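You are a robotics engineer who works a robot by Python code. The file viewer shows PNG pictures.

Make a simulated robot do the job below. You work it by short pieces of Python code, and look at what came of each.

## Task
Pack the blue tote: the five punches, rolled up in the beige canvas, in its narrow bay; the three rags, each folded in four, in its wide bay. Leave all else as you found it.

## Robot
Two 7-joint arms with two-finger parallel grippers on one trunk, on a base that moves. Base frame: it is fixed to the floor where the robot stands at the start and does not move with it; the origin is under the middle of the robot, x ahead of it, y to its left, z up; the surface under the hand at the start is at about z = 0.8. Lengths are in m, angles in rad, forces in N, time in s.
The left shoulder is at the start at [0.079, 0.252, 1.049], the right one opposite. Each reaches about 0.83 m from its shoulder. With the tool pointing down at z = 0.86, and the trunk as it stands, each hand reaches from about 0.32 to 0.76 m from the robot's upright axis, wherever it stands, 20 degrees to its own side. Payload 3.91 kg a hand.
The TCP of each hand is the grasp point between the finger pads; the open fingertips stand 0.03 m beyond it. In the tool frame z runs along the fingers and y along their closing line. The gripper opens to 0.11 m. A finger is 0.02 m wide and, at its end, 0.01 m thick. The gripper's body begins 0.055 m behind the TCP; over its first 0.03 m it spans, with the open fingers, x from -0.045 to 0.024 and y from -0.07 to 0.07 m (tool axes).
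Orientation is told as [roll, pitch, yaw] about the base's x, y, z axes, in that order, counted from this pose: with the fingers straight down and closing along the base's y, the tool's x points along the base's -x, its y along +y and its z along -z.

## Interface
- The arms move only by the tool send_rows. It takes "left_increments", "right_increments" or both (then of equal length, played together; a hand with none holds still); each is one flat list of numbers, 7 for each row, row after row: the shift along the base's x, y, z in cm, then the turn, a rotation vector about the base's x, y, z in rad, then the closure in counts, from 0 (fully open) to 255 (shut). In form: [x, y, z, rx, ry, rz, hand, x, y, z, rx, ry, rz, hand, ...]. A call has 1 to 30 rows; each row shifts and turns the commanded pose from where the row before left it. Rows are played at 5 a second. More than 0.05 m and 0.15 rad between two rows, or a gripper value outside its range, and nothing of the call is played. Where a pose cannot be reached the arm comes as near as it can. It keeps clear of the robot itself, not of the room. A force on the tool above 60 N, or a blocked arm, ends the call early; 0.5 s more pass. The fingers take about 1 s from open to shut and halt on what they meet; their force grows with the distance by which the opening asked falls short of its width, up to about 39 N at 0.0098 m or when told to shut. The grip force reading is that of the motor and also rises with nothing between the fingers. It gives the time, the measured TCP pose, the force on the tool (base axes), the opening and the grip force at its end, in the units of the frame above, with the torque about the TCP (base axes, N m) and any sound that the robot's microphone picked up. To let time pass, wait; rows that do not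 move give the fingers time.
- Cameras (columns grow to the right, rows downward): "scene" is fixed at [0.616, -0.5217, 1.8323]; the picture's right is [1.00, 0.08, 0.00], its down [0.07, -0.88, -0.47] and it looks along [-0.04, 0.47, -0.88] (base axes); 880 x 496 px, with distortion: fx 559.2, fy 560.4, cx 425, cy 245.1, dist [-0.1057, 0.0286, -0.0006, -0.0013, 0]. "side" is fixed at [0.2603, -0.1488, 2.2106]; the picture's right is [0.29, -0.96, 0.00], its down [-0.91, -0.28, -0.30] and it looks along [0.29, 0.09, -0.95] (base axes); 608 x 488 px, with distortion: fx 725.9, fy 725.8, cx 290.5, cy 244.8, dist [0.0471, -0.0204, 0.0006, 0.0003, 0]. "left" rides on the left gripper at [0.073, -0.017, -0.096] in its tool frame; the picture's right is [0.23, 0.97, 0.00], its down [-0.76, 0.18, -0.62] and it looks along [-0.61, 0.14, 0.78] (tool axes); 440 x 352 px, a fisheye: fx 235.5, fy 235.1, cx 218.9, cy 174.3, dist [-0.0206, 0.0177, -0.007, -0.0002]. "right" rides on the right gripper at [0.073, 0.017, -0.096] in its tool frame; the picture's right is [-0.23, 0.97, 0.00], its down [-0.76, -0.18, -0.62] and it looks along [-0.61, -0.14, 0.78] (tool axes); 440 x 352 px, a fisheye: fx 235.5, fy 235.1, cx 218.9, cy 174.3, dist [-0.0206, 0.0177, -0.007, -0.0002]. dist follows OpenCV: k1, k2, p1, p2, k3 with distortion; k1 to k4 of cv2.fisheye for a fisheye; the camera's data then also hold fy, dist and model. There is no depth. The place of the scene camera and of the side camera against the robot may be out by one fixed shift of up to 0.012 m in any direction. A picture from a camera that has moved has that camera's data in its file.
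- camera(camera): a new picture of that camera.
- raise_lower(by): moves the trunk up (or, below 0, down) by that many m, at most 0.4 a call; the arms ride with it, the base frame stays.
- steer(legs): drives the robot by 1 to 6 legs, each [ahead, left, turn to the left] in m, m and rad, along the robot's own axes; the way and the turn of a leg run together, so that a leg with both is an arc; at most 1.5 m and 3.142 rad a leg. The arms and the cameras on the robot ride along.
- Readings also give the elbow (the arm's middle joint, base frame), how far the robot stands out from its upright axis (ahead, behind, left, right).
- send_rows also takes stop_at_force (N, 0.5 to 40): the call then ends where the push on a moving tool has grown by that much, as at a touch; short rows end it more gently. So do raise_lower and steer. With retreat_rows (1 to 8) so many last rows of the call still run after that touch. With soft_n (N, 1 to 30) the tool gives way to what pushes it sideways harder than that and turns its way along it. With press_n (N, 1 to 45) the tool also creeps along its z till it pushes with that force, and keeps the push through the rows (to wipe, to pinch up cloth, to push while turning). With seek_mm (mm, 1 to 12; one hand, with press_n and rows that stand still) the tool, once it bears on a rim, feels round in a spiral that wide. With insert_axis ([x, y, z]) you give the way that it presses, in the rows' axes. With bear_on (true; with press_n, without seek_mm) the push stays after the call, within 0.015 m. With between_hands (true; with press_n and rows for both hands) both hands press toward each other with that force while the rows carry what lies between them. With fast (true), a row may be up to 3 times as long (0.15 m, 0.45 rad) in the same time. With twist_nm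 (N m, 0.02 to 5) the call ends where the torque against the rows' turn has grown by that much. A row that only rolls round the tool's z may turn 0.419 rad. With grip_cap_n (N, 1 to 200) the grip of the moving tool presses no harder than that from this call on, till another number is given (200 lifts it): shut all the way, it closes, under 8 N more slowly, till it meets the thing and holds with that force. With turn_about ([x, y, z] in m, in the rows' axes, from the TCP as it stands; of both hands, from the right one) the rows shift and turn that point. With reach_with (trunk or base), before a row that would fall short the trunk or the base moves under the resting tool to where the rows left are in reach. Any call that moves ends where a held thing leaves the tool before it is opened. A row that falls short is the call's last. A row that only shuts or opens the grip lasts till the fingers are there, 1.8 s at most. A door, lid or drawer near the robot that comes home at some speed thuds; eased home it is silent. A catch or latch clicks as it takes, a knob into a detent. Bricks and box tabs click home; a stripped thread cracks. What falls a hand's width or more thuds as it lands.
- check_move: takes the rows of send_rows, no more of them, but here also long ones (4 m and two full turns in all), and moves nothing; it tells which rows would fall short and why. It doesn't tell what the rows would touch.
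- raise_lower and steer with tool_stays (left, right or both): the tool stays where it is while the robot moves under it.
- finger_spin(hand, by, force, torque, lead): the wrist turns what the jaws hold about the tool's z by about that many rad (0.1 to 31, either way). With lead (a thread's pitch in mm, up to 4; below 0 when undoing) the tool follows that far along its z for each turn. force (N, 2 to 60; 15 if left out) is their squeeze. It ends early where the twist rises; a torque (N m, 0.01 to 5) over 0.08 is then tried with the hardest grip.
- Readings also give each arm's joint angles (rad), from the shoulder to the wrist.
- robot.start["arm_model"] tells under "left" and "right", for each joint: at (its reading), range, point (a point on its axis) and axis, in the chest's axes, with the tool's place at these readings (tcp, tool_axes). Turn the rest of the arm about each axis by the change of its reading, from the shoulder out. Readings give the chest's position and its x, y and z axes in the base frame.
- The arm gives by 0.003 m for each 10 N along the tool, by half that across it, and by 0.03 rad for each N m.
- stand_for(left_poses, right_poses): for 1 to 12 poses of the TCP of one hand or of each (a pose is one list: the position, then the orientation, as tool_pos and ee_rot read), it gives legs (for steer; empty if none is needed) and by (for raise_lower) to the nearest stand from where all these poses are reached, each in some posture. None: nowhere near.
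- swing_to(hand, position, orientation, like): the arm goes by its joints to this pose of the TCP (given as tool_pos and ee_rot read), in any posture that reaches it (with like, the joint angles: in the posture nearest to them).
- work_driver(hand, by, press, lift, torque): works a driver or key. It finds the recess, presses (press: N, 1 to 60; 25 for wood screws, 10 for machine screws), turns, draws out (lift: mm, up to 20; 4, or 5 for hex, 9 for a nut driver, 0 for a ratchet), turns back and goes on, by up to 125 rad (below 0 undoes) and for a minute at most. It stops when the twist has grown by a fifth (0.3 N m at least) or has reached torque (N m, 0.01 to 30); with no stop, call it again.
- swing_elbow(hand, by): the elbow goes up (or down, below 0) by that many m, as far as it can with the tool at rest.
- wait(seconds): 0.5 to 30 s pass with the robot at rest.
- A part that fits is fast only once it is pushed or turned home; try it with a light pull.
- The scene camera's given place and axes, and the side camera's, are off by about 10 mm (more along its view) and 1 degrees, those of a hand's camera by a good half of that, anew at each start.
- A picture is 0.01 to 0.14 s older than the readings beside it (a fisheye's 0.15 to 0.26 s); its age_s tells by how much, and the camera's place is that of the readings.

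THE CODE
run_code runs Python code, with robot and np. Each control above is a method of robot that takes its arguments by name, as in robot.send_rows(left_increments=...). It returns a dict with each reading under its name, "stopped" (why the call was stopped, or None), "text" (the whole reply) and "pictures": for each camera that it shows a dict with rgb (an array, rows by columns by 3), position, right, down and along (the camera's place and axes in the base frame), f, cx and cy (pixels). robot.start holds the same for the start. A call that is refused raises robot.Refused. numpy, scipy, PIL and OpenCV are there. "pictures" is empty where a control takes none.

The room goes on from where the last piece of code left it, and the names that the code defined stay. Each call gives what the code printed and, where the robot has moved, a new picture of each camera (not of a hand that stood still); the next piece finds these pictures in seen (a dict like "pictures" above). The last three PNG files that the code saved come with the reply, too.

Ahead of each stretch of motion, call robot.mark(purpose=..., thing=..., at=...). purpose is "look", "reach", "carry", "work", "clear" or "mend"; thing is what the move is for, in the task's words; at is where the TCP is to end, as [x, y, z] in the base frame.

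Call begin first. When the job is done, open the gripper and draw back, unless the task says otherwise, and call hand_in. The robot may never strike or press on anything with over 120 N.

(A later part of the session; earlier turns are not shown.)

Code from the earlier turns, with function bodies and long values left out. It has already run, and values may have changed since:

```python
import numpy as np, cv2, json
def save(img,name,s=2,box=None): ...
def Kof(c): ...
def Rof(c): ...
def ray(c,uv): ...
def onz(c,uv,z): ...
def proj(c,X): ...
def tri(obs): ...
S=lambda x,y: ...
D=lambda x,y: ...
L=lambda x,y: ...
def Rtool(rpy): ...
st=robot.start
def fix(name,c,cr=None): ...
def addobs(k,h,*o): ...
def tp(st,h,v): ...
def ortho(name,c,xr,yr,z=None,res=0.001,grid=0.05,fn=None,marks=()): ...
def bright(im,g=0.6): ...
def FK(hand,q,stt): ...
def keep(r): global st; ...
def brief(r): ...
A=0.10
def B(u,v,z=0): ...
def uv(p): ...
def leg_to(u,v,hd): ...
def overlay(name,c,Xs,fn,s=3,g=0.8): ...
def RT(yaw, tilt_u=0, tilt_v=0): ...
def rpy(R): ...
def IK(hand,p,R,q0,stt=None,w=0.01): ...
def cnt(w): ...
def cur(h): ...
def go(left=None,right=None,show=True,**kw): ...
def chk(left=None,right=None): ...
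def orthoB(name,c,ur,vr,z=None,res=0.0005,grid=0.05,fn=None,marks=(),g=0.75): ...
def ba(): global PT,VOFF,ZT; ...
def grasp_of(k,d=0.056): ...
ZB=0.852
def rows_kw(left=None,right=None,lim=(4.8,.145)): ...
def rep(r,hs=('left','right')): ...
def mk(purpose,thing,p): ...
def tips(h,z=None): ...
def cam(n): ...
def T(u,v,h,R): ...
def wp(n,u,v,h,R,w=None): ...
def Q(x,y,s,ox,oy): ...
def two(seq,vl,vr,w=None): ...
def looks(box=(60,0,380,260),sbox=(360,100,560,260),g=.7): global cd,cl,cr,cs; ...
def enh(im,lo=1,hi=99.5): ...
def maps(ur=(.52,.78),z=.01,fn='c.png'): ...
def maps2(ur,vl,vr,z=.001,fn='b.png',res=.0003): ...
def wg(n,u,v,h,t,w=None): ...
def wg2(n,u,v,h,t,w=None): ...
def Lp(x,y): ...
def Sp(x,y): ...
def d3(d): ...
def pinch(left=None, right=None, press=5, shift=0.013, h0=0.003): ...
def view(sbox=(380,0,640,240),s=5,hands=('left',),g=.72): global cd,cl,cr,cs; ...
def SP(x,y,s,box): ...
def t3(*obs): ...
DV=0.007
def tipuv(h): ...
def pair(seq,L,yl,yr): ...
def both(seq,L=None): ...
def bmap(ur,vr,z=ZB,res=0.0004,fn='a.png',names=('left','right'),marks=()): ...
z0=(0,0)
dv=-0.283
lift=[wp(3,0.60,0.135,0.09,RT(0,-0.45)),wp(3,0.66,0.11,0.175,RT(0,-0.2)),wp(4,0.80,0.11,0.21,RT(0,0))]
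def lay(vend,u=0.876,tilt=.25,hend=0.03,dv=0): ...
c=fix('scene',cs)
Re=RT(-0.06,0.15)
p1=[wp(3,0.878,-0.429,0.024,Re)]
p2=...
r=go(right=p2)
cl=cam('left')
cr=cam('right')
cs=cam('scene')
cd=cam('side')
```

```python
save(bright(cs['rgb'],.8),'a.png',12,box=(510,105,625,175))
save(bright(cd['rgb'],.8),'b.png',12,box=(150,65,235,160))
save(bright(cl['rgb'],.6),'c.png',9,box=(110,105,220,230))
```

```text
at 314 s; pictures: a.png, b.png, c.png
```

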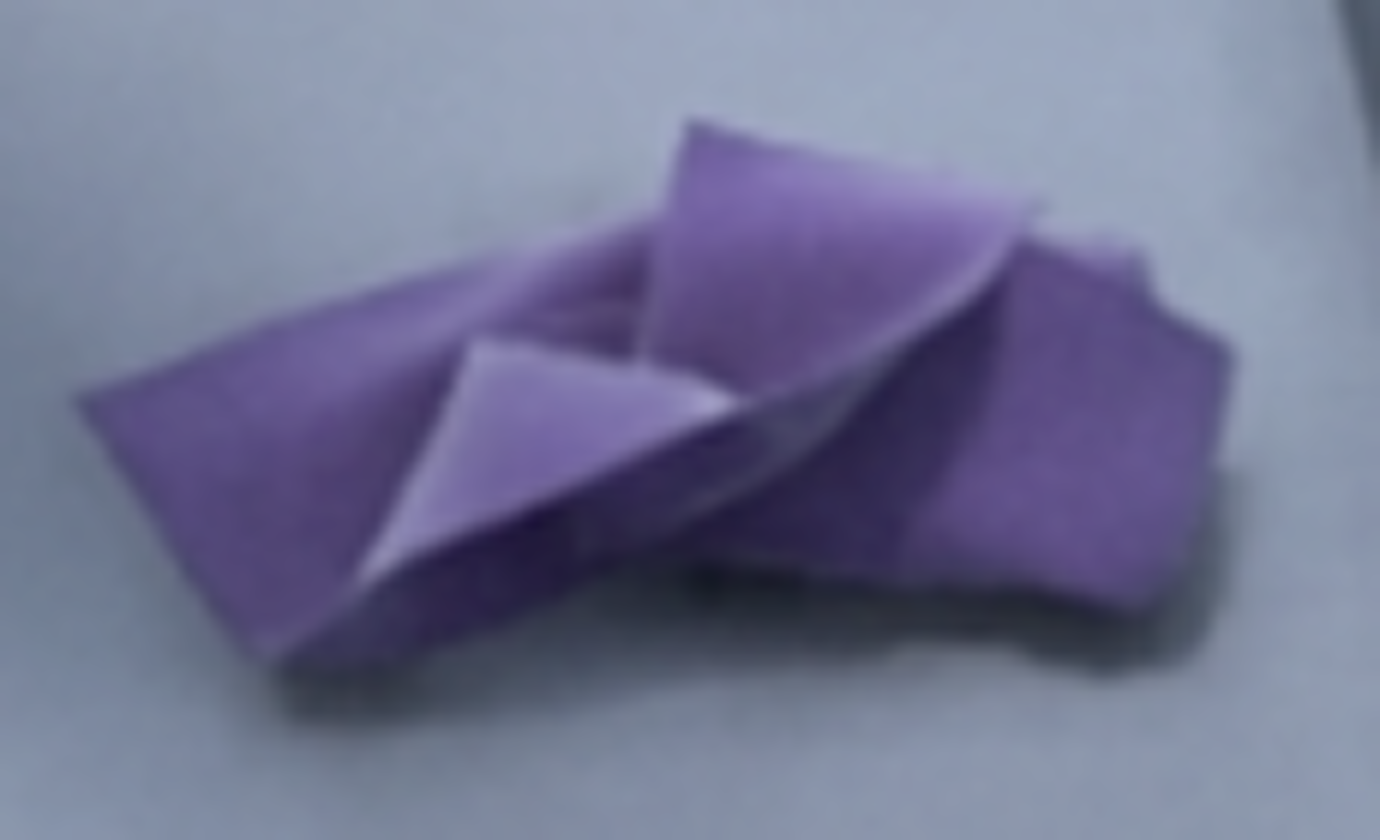

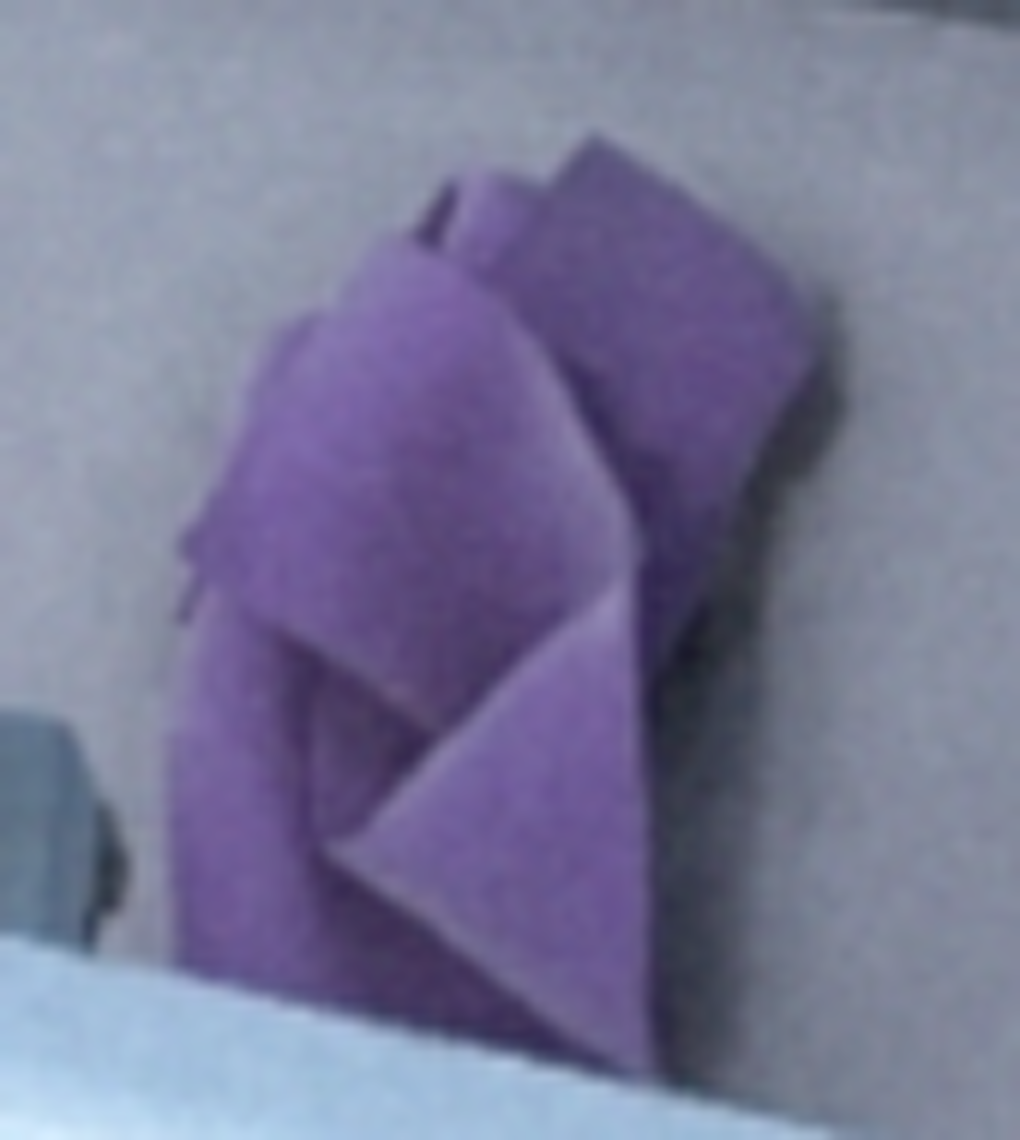

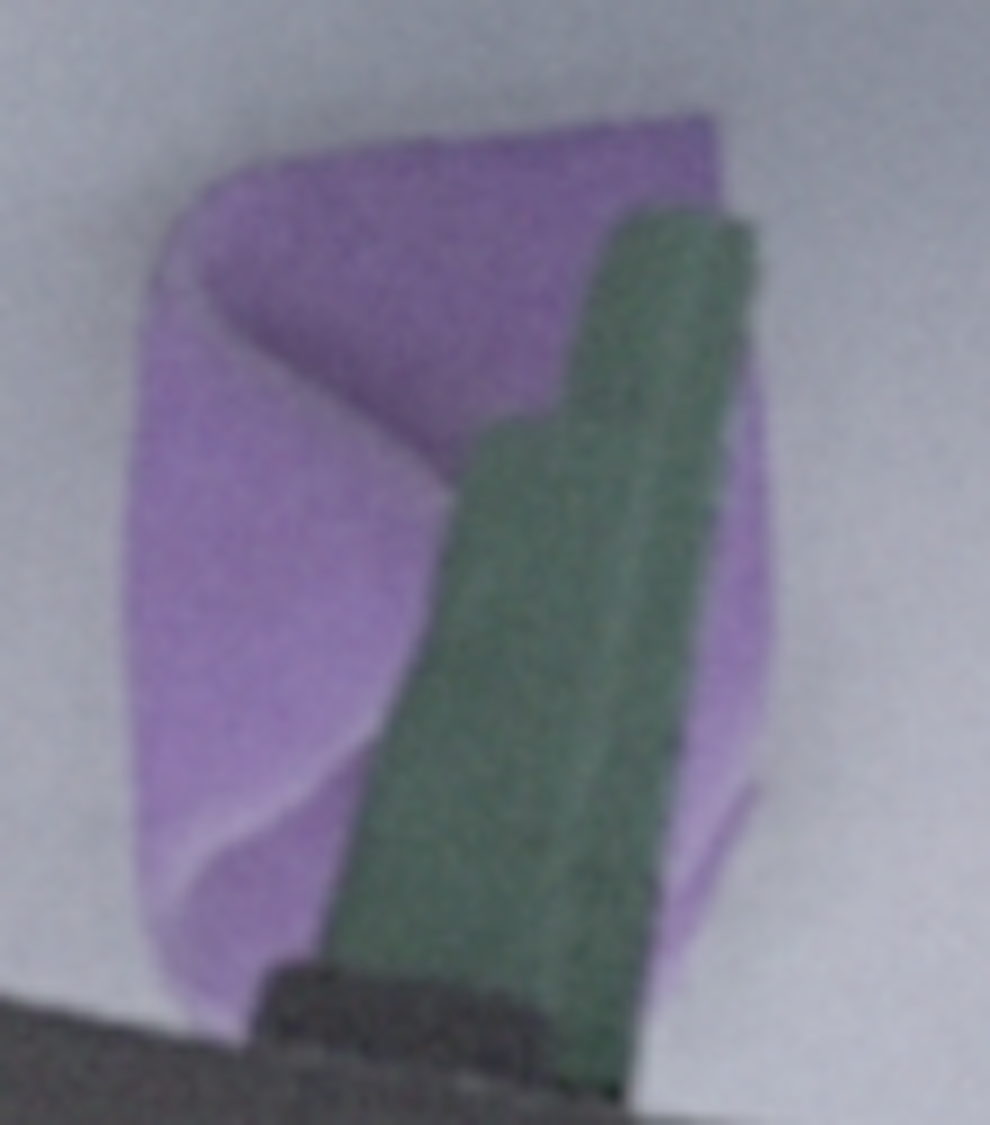

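```python
c=fix('left',cl)
P1c=uv(onz(c,SP(718,115,9,(110,105)),ZB))[:2]; Pb=uv(onz(c,SP(330,150,9,(110,105)),ZB))[:2]
print(P1c,Pb,uv(onz(fix('scene',cs),SP(75,400,12,(510,105)),.849)))
def plan(C,d,n,w=0.043,on=0.007,noff=0.004,hand='left'):
    d=np.array(d,float);d/=np.linalg.norm(d); p=np.array([-d[1],d[0]]); p*=np.sign(p@np.array(n))
    l=-d if hand=='left' else d     # the tool's +y
    yaw=-np.arctan2(l[0],l[1])
    return np.array(C)+d*(on+w/2)+p*noff,RT(yaw),d,p,yaw
gP,RP,dP,nP,yP=plan(P1c,Pb-P1c,(1,0)); print(gP,dP,yP)
mk('reach','the purple rag',T(*gP,0.003,RP))
r=go(left=[wp(5,*gP,0.045,RP,0.043)])
cl=cam('left')
save(bright(cl['rgb'],.7),'a.png',3)
def marks(g,d,n,w): return [g+d*s*k+n*t*.01 for s in(-1,1) for t in(-1,1) for k in (w/2,w/2+.01)]
orthoB('left',cl,(0.72,0.90),(0.08,0.28),z=ZB,res=0.0002,grid=0.02,fn='b.png',marks=marks(gP,dP,nP,.043),g=.65);
```

```text
[0.7625 0.19  ] [0.7828 0.1392] [0.7651 0.1892 0.849 ]
[0.7768 0.165 ] [ 0.3702 -0.929 ] 0.3791830212144596
t 316.0 stopped: None
  left uvz [0.7771 0.1667 0.927 ] rpy [0.0, -0.004, 0.48] w 0.0429 gf 0.2 F [0.0, 0.1, -0.3] T [-0.02, 0.01, 0.0] q [1.878, 0.654, -2.068, 1.525, -1.48, 1.126, -1.932]
at 316 s; pictures: scene, left, side, a.png, b.png
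```

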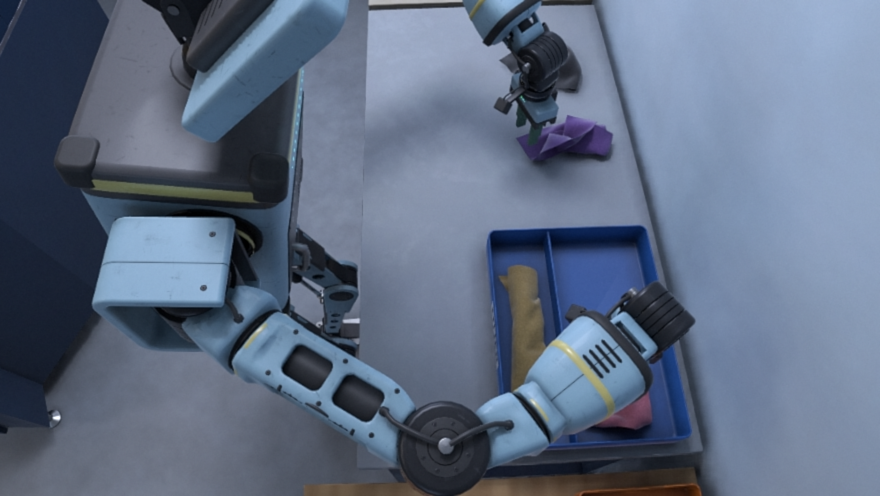

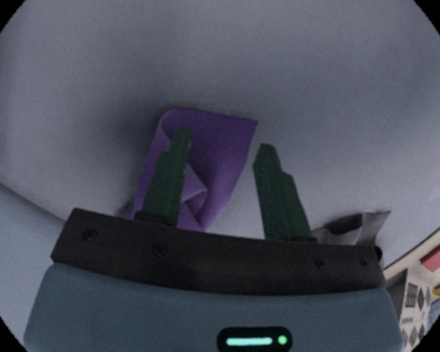

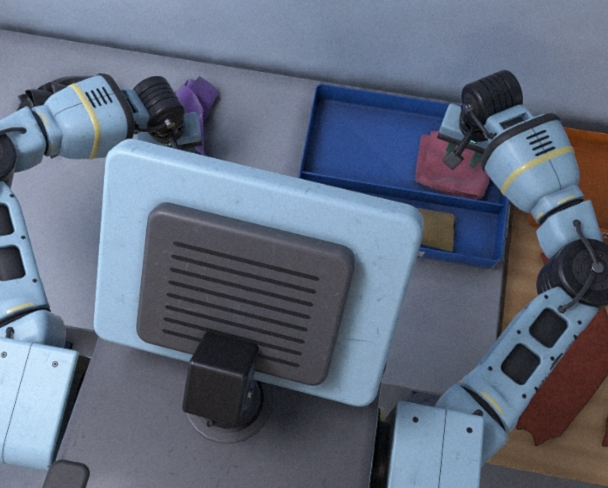

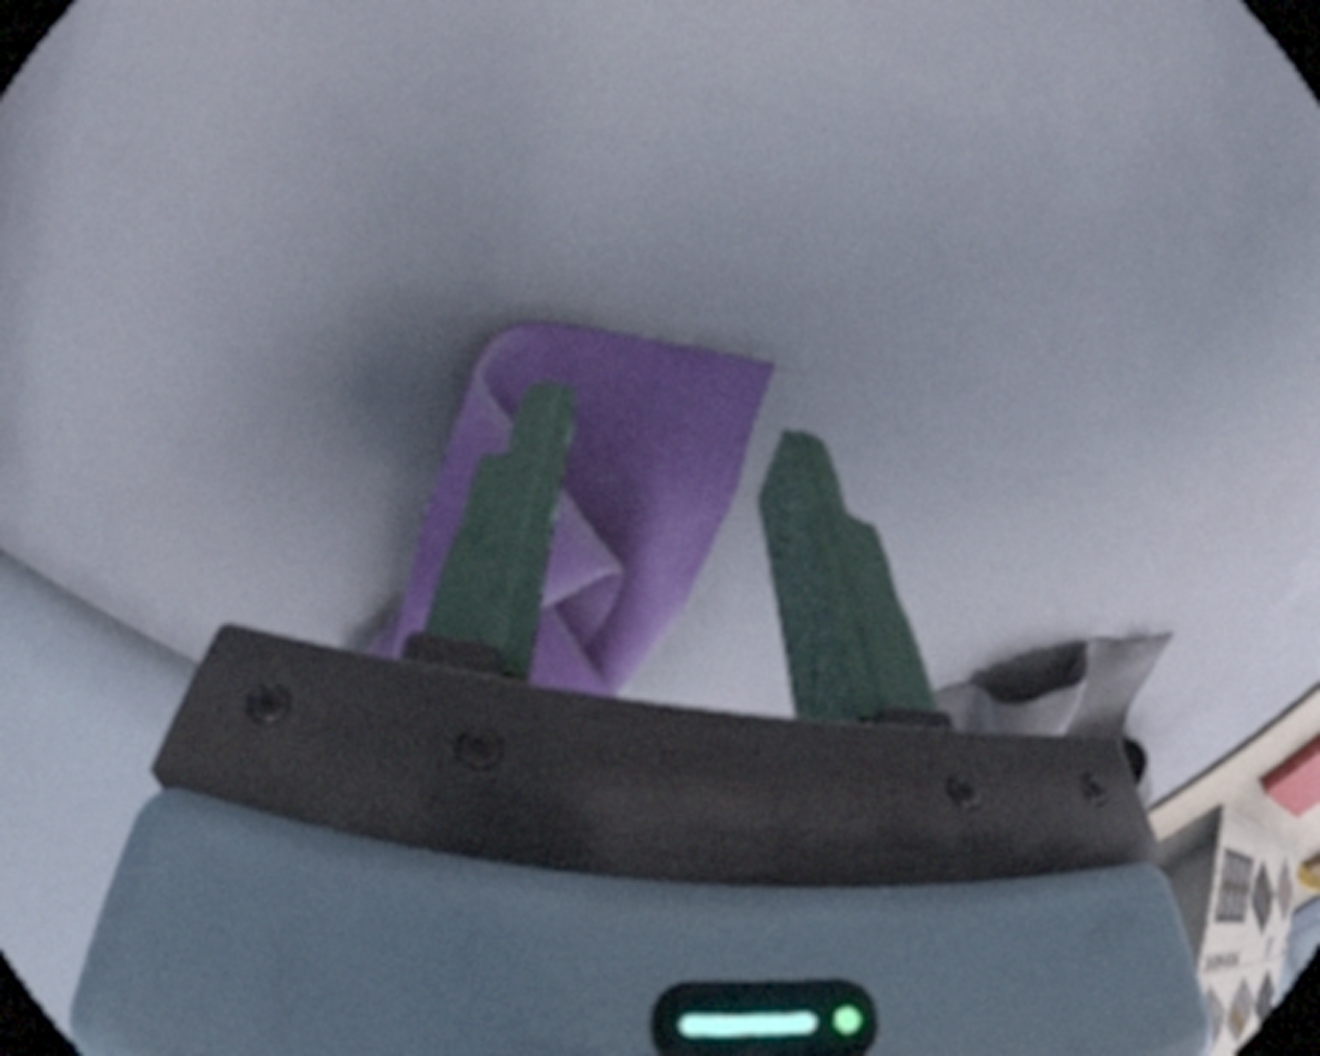

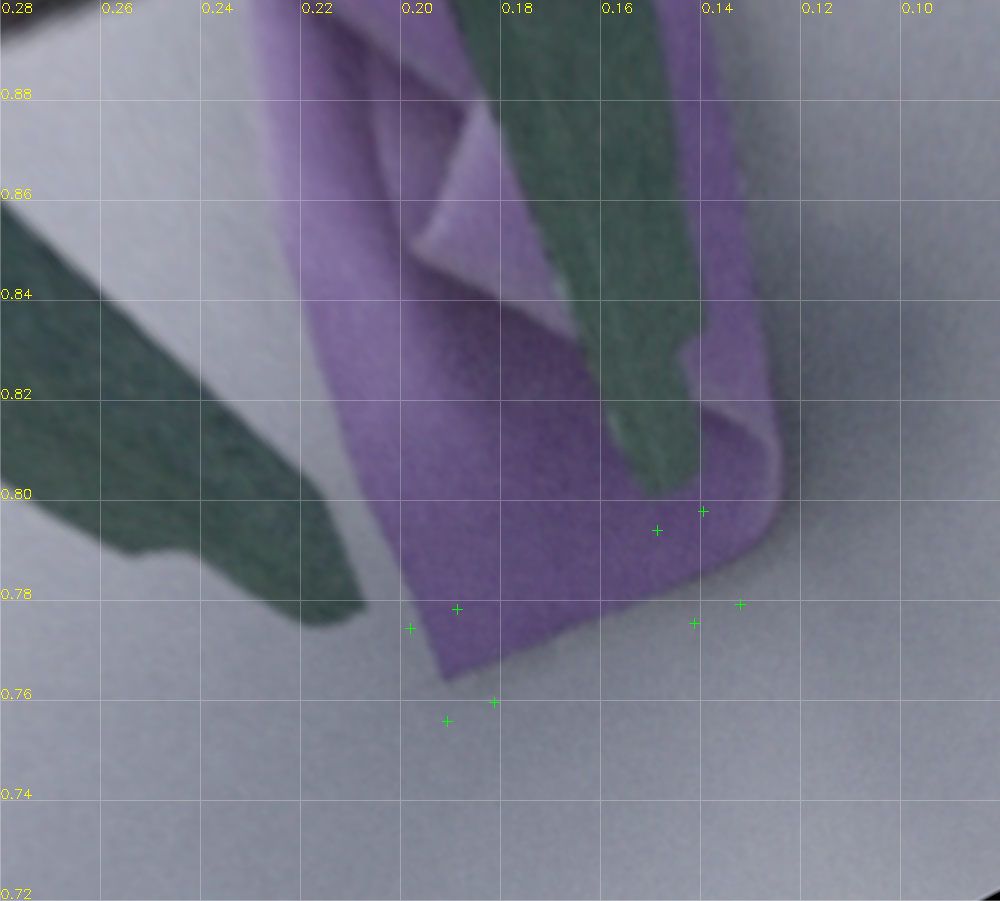

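```python
gP=gP+[0.0027,0.0012]
r=pinch(left=(gP,RP,dP),press=7,shift=0.012,h0=0.002)
save(bright(cam('left')['rgb'],.7),'b.png',3,box=(0,0,440,270))
if r['left_width']>0.001:
    mk('work','the purple rag',T(0.74,0.22,0.20,RP))
    p=tipuv('left')
    r=go(left=[wp(2,p[0]-.003,p[1]+.003,0.03,RP),wp(6,0.745,0.215,0.19,RP)])
cl=cam('left');cs=cam('scene');cd=cam('side')
save(bright(cl['rgb'],.7),'a.png',3,box=(0,0,440,270))
save(bright(cs['rgb'],.75),'c.png',6,box=(450,30,650,190))
```

```text
t 318.2 stopped: None
  left uvz [0.7797 0.1661 0.8826] rpy [0.002, 0.002, 0.48] w 0.0429 gf 0.3 F [-1.7, 0.7, 9.0] T [0.14, 0.09, 0.04] q [1.799, 0.607, -2.098, 1.44, -1.491, 1.052, -1.957]
t 320.0 stopped: None
  left uvz [0.7844 0.1548 0.8826] rpy [-0.002, -0.002, 0.481] w 0.0023 gf 39.3 F [0.4, 1.3, 5.6] T [0.01, 0.0, 0.01] q [1.796, 0.581, -2.089, 1.424, -1.491, 1.054, -1.943]
t 322.7 stopped: None
  left uvz [0.7441 0.2147 1.0682] rpy [0.002, 0.005, 0.473] w 0.0021 gf 38.7 F [0.1, 0.1, -0.6] T [-0.04, 0.0, 0.0] q [2.168, 0.876, -2.009, 1.735, -1.36, 1.391, -1.986]
at 323 s; pictures: scene, left, side, b.png, a.png, c.png
```

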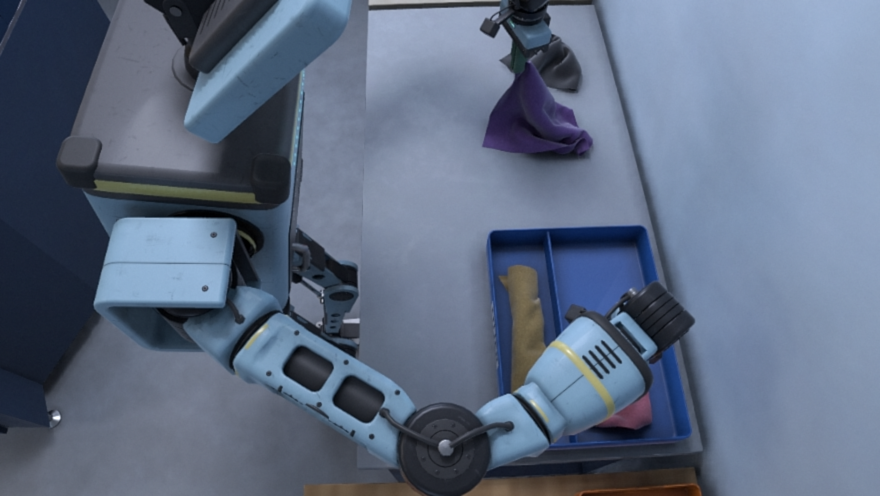

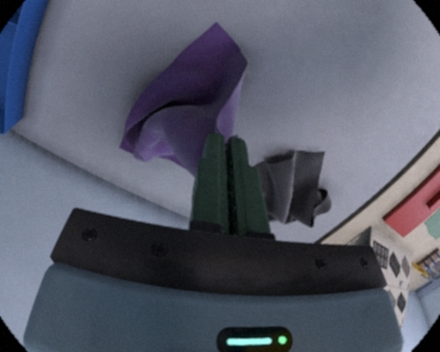

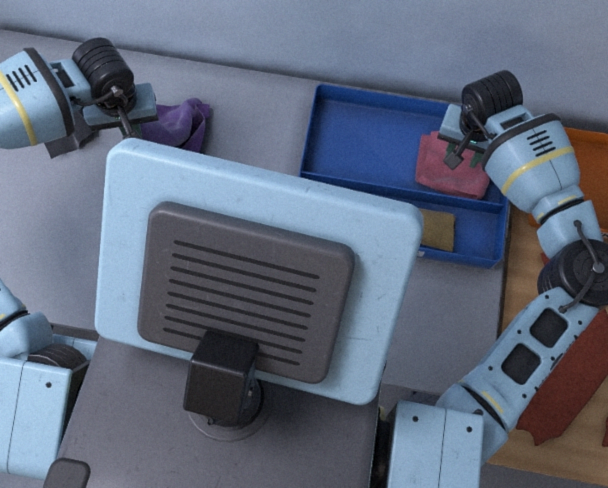

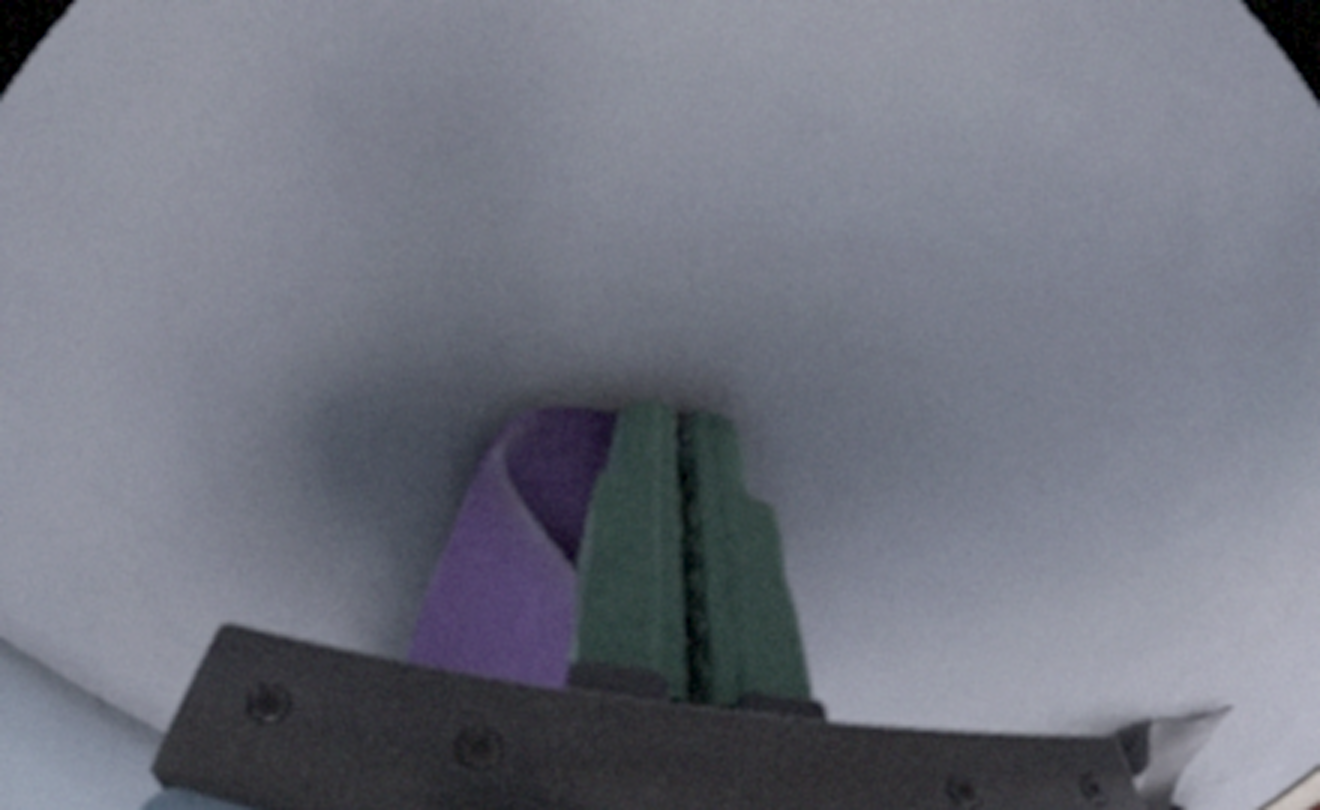

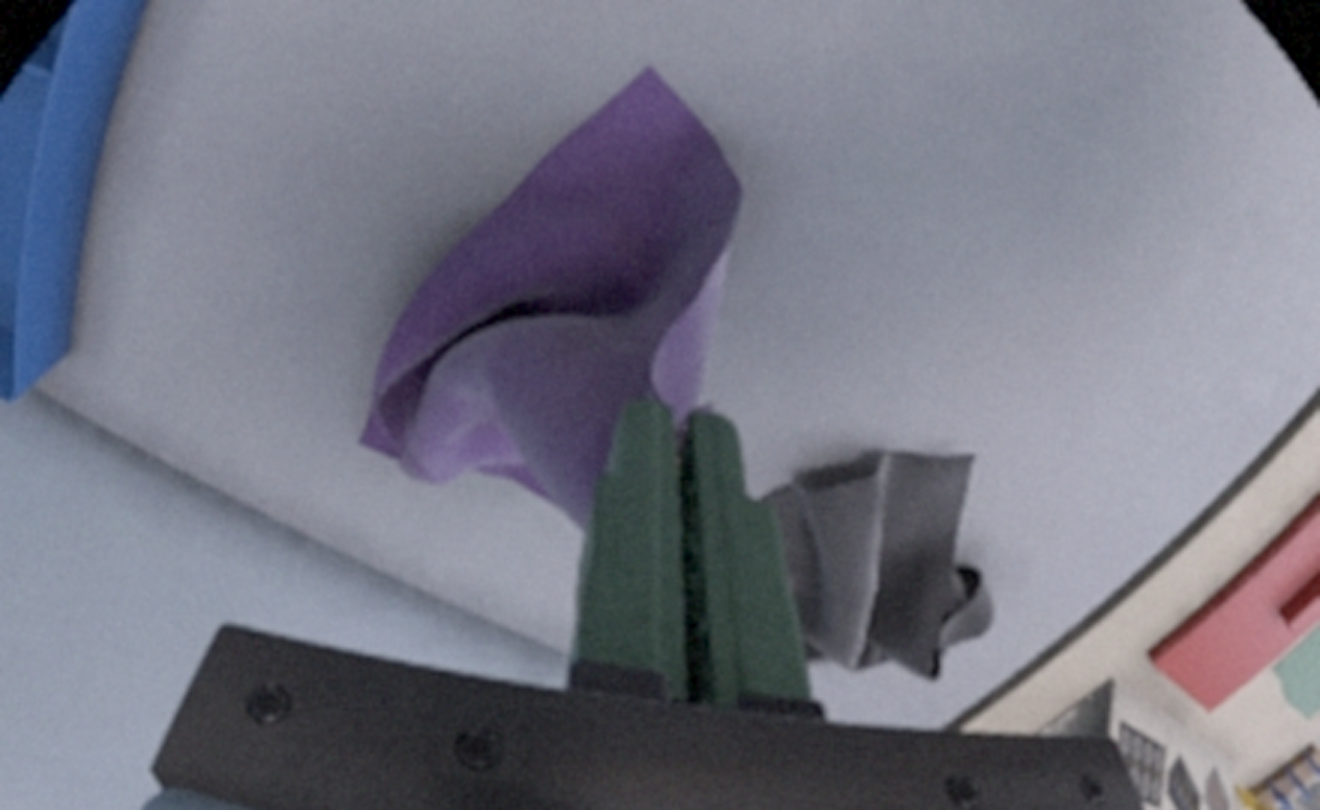

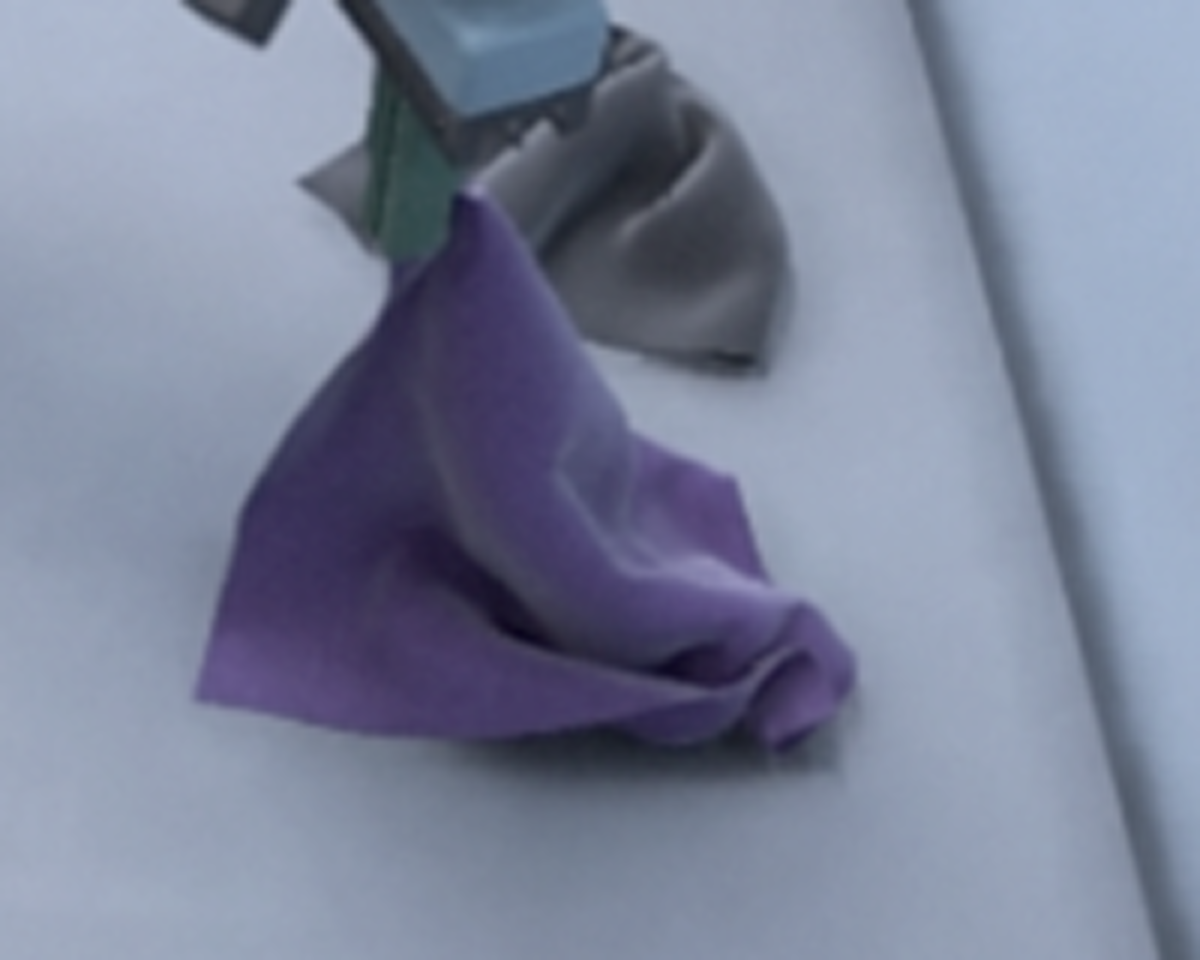

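```python
sb=(450,30)
print(t3(('left',cl,SP(650,67,3,z0)),('scene',cs,SP(197,700,6,sb))))
print(t3(('left',cl,SP(742,190,3,z0)),('scene',cs,SP(240,515,6,sb))))
print(t3(('left',cl,SP(360,440,3,z0)),('scene',cs,SP(775,750,6,sb))))
print(t3(('left',cl,SP(500,200,3,z0)),('scene',cs,SP(470,740,6,sb))))
print(tipuv('left'))
```

```text
(array([0.6877, 0.1687, 0.8475]), np.float64(0.5))
(array([0.7067, 0.2265, 0.883 ]), np.float64(0.5))
(array([0.9042, 0.1348, 0.8672]), np.float64(6.7))
(array([0.7809, 0.1455, 0.848 ]), np.float64(4.6))
[0.7439 0.2147 0.1862]
at 323 s; pictures: none, as the robot has not moved
```

```python
mk('reach','the purple rag',T(0.70,0.195,0.003,RT(-0.3)))
r=keep(robot.steer(legs=[leg_to(0.266,0.075,A)],tool_stays='left')); rep(r)
print(uv(np.r_[st['robot x, y, heading'][:2],0]),st['robot x, y, heading'])
l=[wp(4,0.735,0.285,0.145,RT(0.2)),wp(4,0.728,0.345,0.085,RT(0.0))]
r_=[wp(5,0.74,-0.02,0.12,RT(-0.25),0.043),wp(6,0.695,0.165,0.07,RT(-0.3),0.043)]
chk(l,r_)
r=go(l,r_)
cl=cam('left');cr=cam('right');cs=cam('scene');cd=cam('side')
save(np.vstack([bright(cl['rgb'],.7)[:230],bright(cr['rgb'],.7)[:230]]),'a.png',2.6)
orthoB('right',cr,(0.64,0.84),(0.10,0.34),z=ZB,res=0.0002,grid=0.02,fn='b.png',g=.7);
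```

```text
t 326.7 stopped: None
  left uvz [0.7442 0.2163 1.0682] rpy [-0.005, 0.005, 0.471] w 0.0021 gf 38.9 F [0.4, 0.4, -0.3] T [-0.07, 0.06, 0.0] q [2.119, 0.525, -1.948, 1.705, -1.311, 1.328, -1.669]
  right uvz [ 0.8404 -0.2133  1.0127] rpy [-0.002, 0.002, -0.108] w 0.0351 gf 0.1 F [-0.2, 0.4, 0.4] T [-0.04, -0.02, 0.01] q [1.709, 0.667, -1.531, 1.255, -1.632, 1.538, -2.349]
[0.268  0.0791 0.    ] [0.2588, 0.1055, 0.092]
every row is in reach
t 329.6 stopped: None
  left uvz [0.7279 0.3448 0.9669] rpy [0.0, -0.002, 0.107] w 0.0021 gf 38.5 F [0.3, 0.0, -0.2] T [-0.02, 0.04, 0.04] q [1.997, 0.834, -2.082, 1.815, -1.527, 1.187, -2.19]
  right uvz [0.695  0.1653 0.9522] rpy [-0.002, 0.002, -0.199] w 0.0429 gf 0.1 F [-0.3, 0.1, 0.0] T [-0.03, -0.02, 0.01] q [1.592, -0.042, -1.6, 1.356, -1.768, 1.508, -1.44]
at 330 s; pictures: scene, right, left, side, a.png, b.png
```

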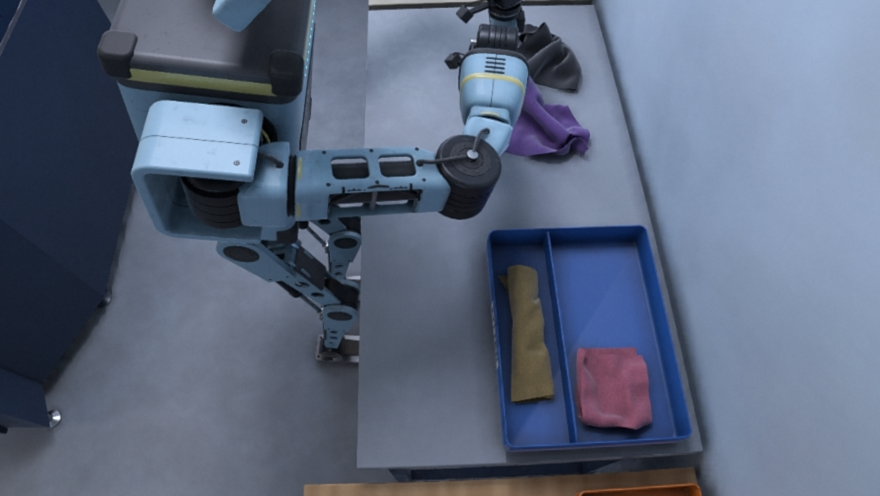

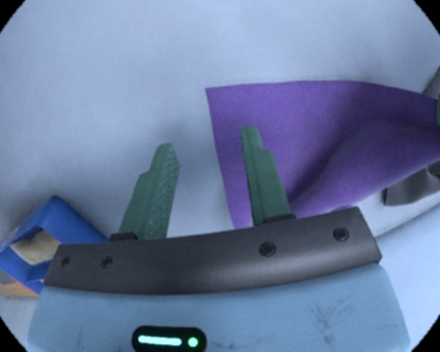

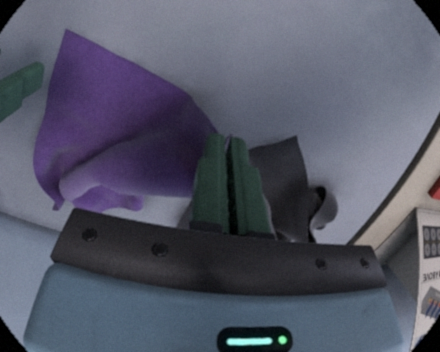

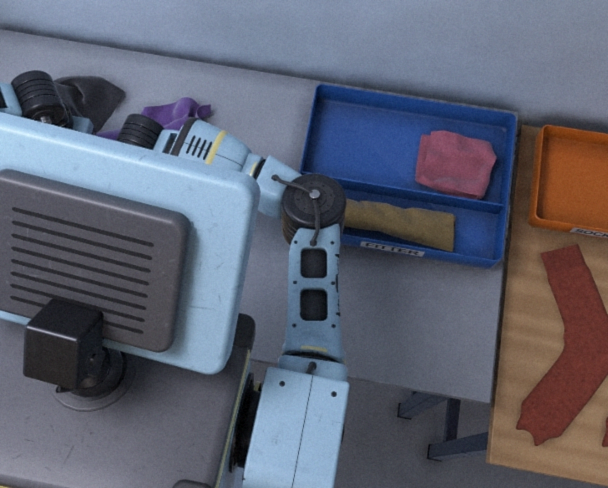

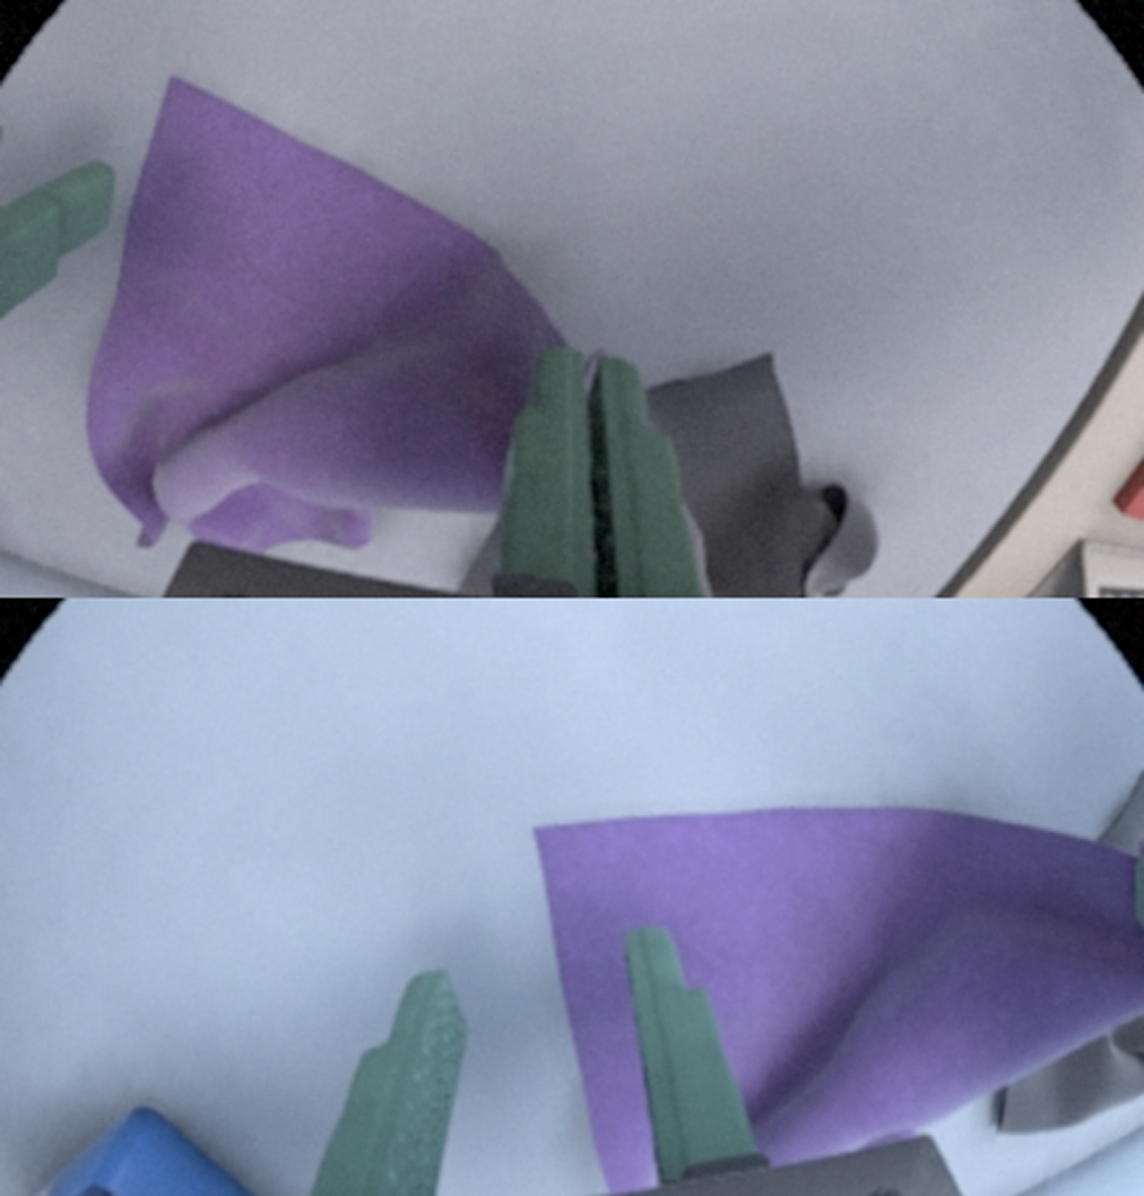

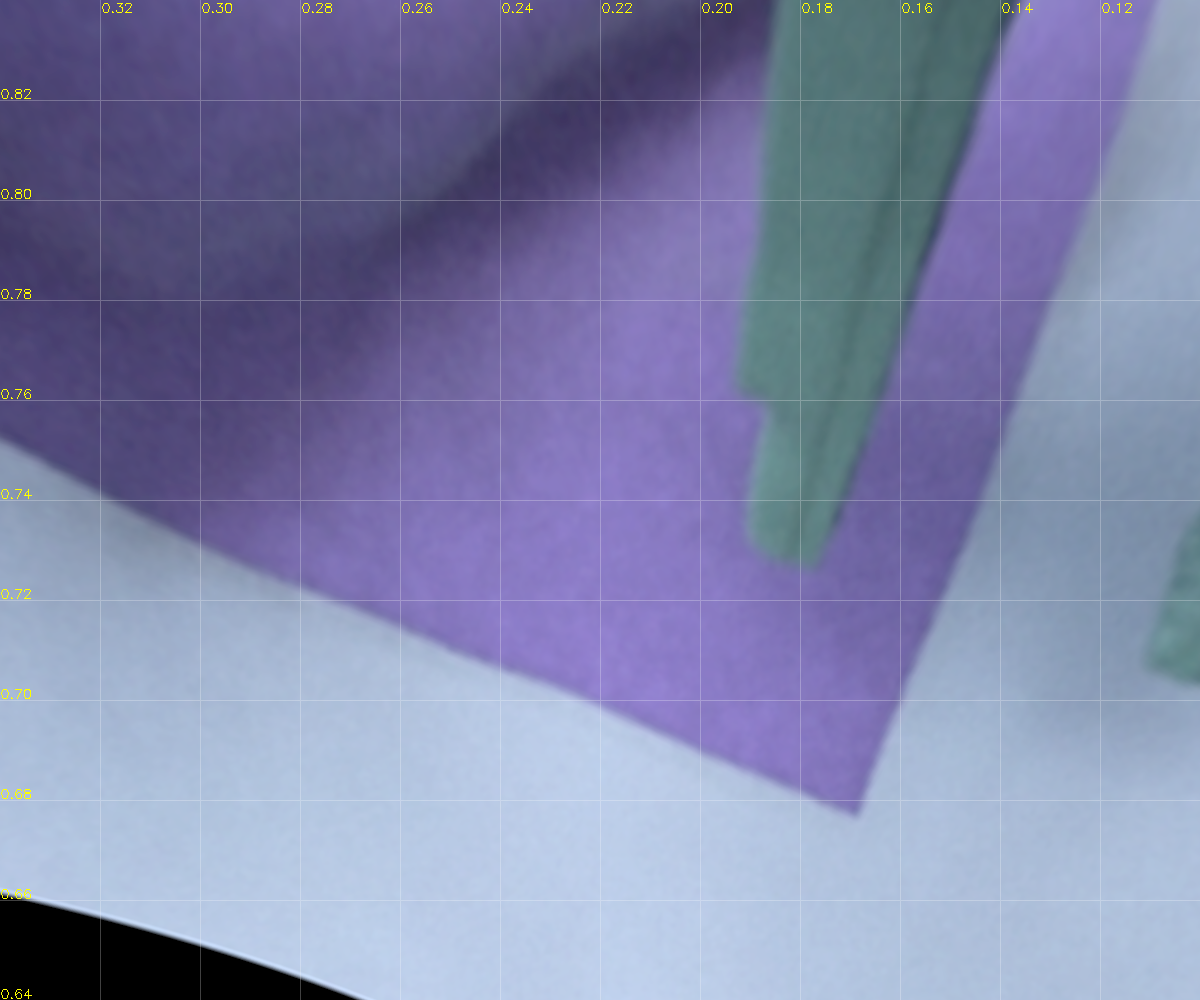

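```python
g,Rr_,d,n,yr=plan((0.6765,0.168),(0.39,0.92),(1,0),hand='right',noff=0.005); print(g,yr)
chk(right=[wp(3,*g,0.03,Rr_),wp(3,*g,0.002,Rr_),wp(3,*(g+.012*d),0.002,Rr_)])
mk('reach','the purple rag',T(*g,0.003,Rr_))
r=go(right=[wp(3,*g,0.03,Rr_,0.043),wp(2,*g,0.0025,Rr_)],show=False)
r=go(right=[(3,None,None,None)],press_n=7)
r=go(right=[(4,cur('right')[0]+.012*d3(d),None,0.0),(2,None,None,None)],press_n=7)
cl=cam('left');cr=cam('right')
save(np.vstack([bright(cl['rgb'],.7)[:230],bright(cr['rgb'],.7)[:230]]),'a.png',2.6)
print(tipuv('left'),tipuv('right'),np.linalg.norm(tipuv('left')-[0,DV,0]-tipuv('right')))
```

```text
[0.6922 0.1923] -0.4009496253660937
every row is in reach
t 331.8 stopped: None
  right uvz [0.6922 0.192  0.8832] rpy [0.0, -0.004, -0.3] w 0.0429 gf 0.0 F [-0.5, -1.4, 8.9] T [-0.03, 0.0, 0.01] q [1.482, -0.152, -1.676, 1.168, -1.845, 1.401, -1.388]
t 333.6 stopped: None
  right uvz [0.6967 0.203  0.8832] rpy [0.003, -0.009, -0.302] w 0.0021 gf 39.5 F [-0.5, -1.0, 5.7] T [-0.01, -0.02, 0.0] q [1.482, -0.192, -1.674, 1.103, -1.843, 1.396, -1.41]
[0.7277 0.3445 0.0847] [0.697  0.2029 0.0012] 0.16129152371495356
at 334 s; pictures: scene, right, side, a.png
```

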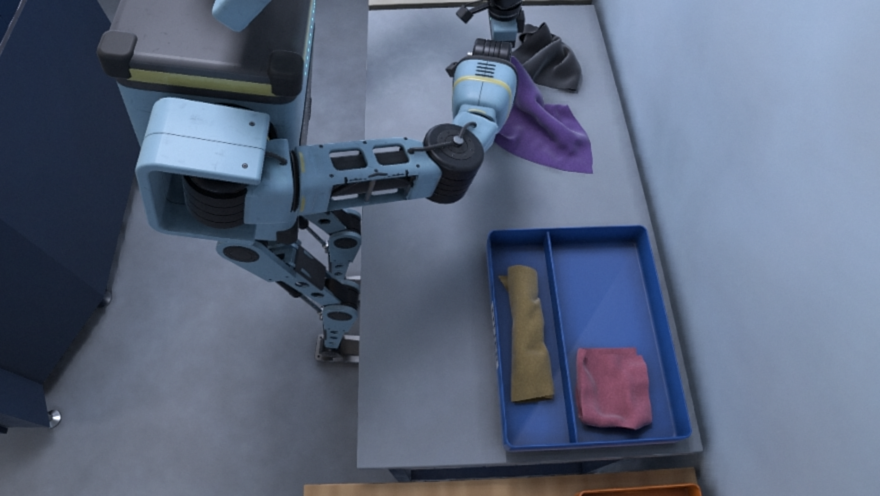

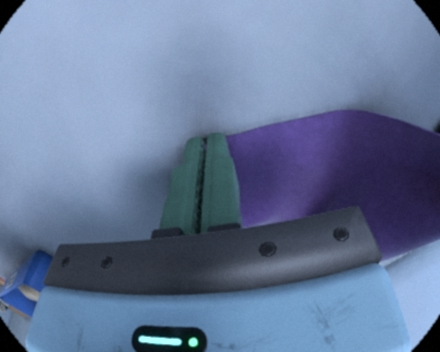

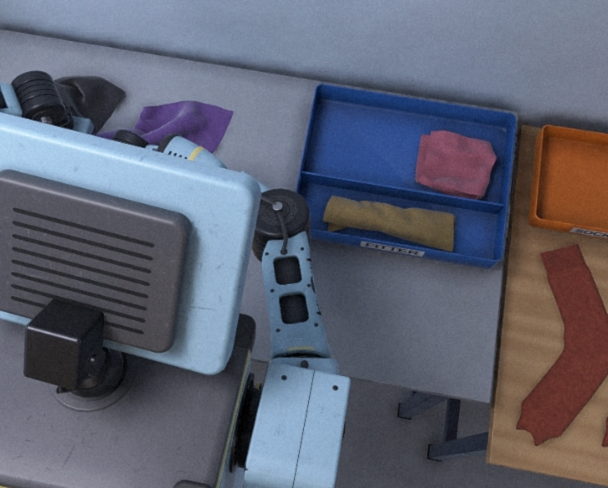

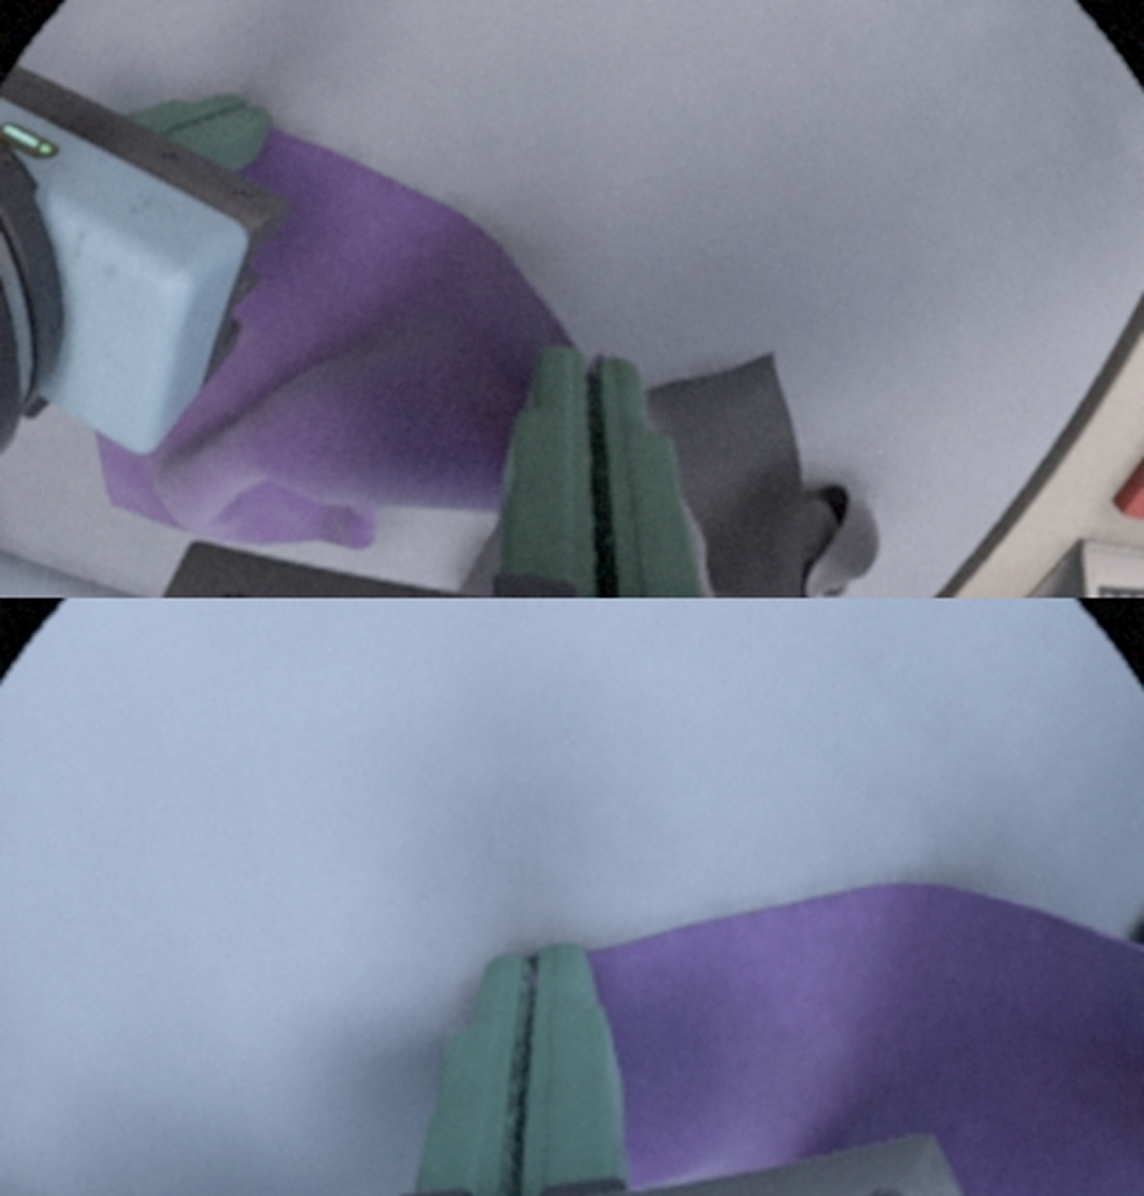

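```python
l,r_=pair([(3,(0.705,0.262,0.095),(0.12,0.95,0.3),.4),(4,(0.665,0.21,0.21),(0.03,1,0.08),.8),(4,(0.59,0.15,0.30),(0,1,0),1),(4,(0.525,0.125,0.305),(0,1,0),1)],0.168,(0,0),(yr,0))
chk(l,r_)
mk('work','the purple rag',r_[-1][1])
r=go(l,r_)
cl=cam('left');cr=cam('right');cs=cam('scene');cd=cam('side')
save(np.vstack([bright(cl['rgb'],.7)[:230],bright(cr['rgb'],.7)[:230]]),'a.png',2.6)
```

```text
every row is in reach
t 337.2 stopped: None
  left uvz [0.5257 0.2163 1.1871] rpy [0.002, 0.0, 0.099] w 0.0021 gf 39.5 F [0.0, 0.2, -0.4] T [-0.04, 0.01, 0.04] q [2.498, 0.703, -1.74, 2.381, -0.986, 1.41, -1.557]
  right uvz [0.5251 0.0402 1.1843] rpy [0.002, 0.007, 0.1] w 0.0021 gf 38.3 F [-0.2, -0.2, 0.1] T [0.03, 0.0, -0.03] q [2.053, 0.332, -1.326, 2.194, -1.173, 1.682, -1.229]
at 338 s; pictures: scene, right, left, side, a.png
```

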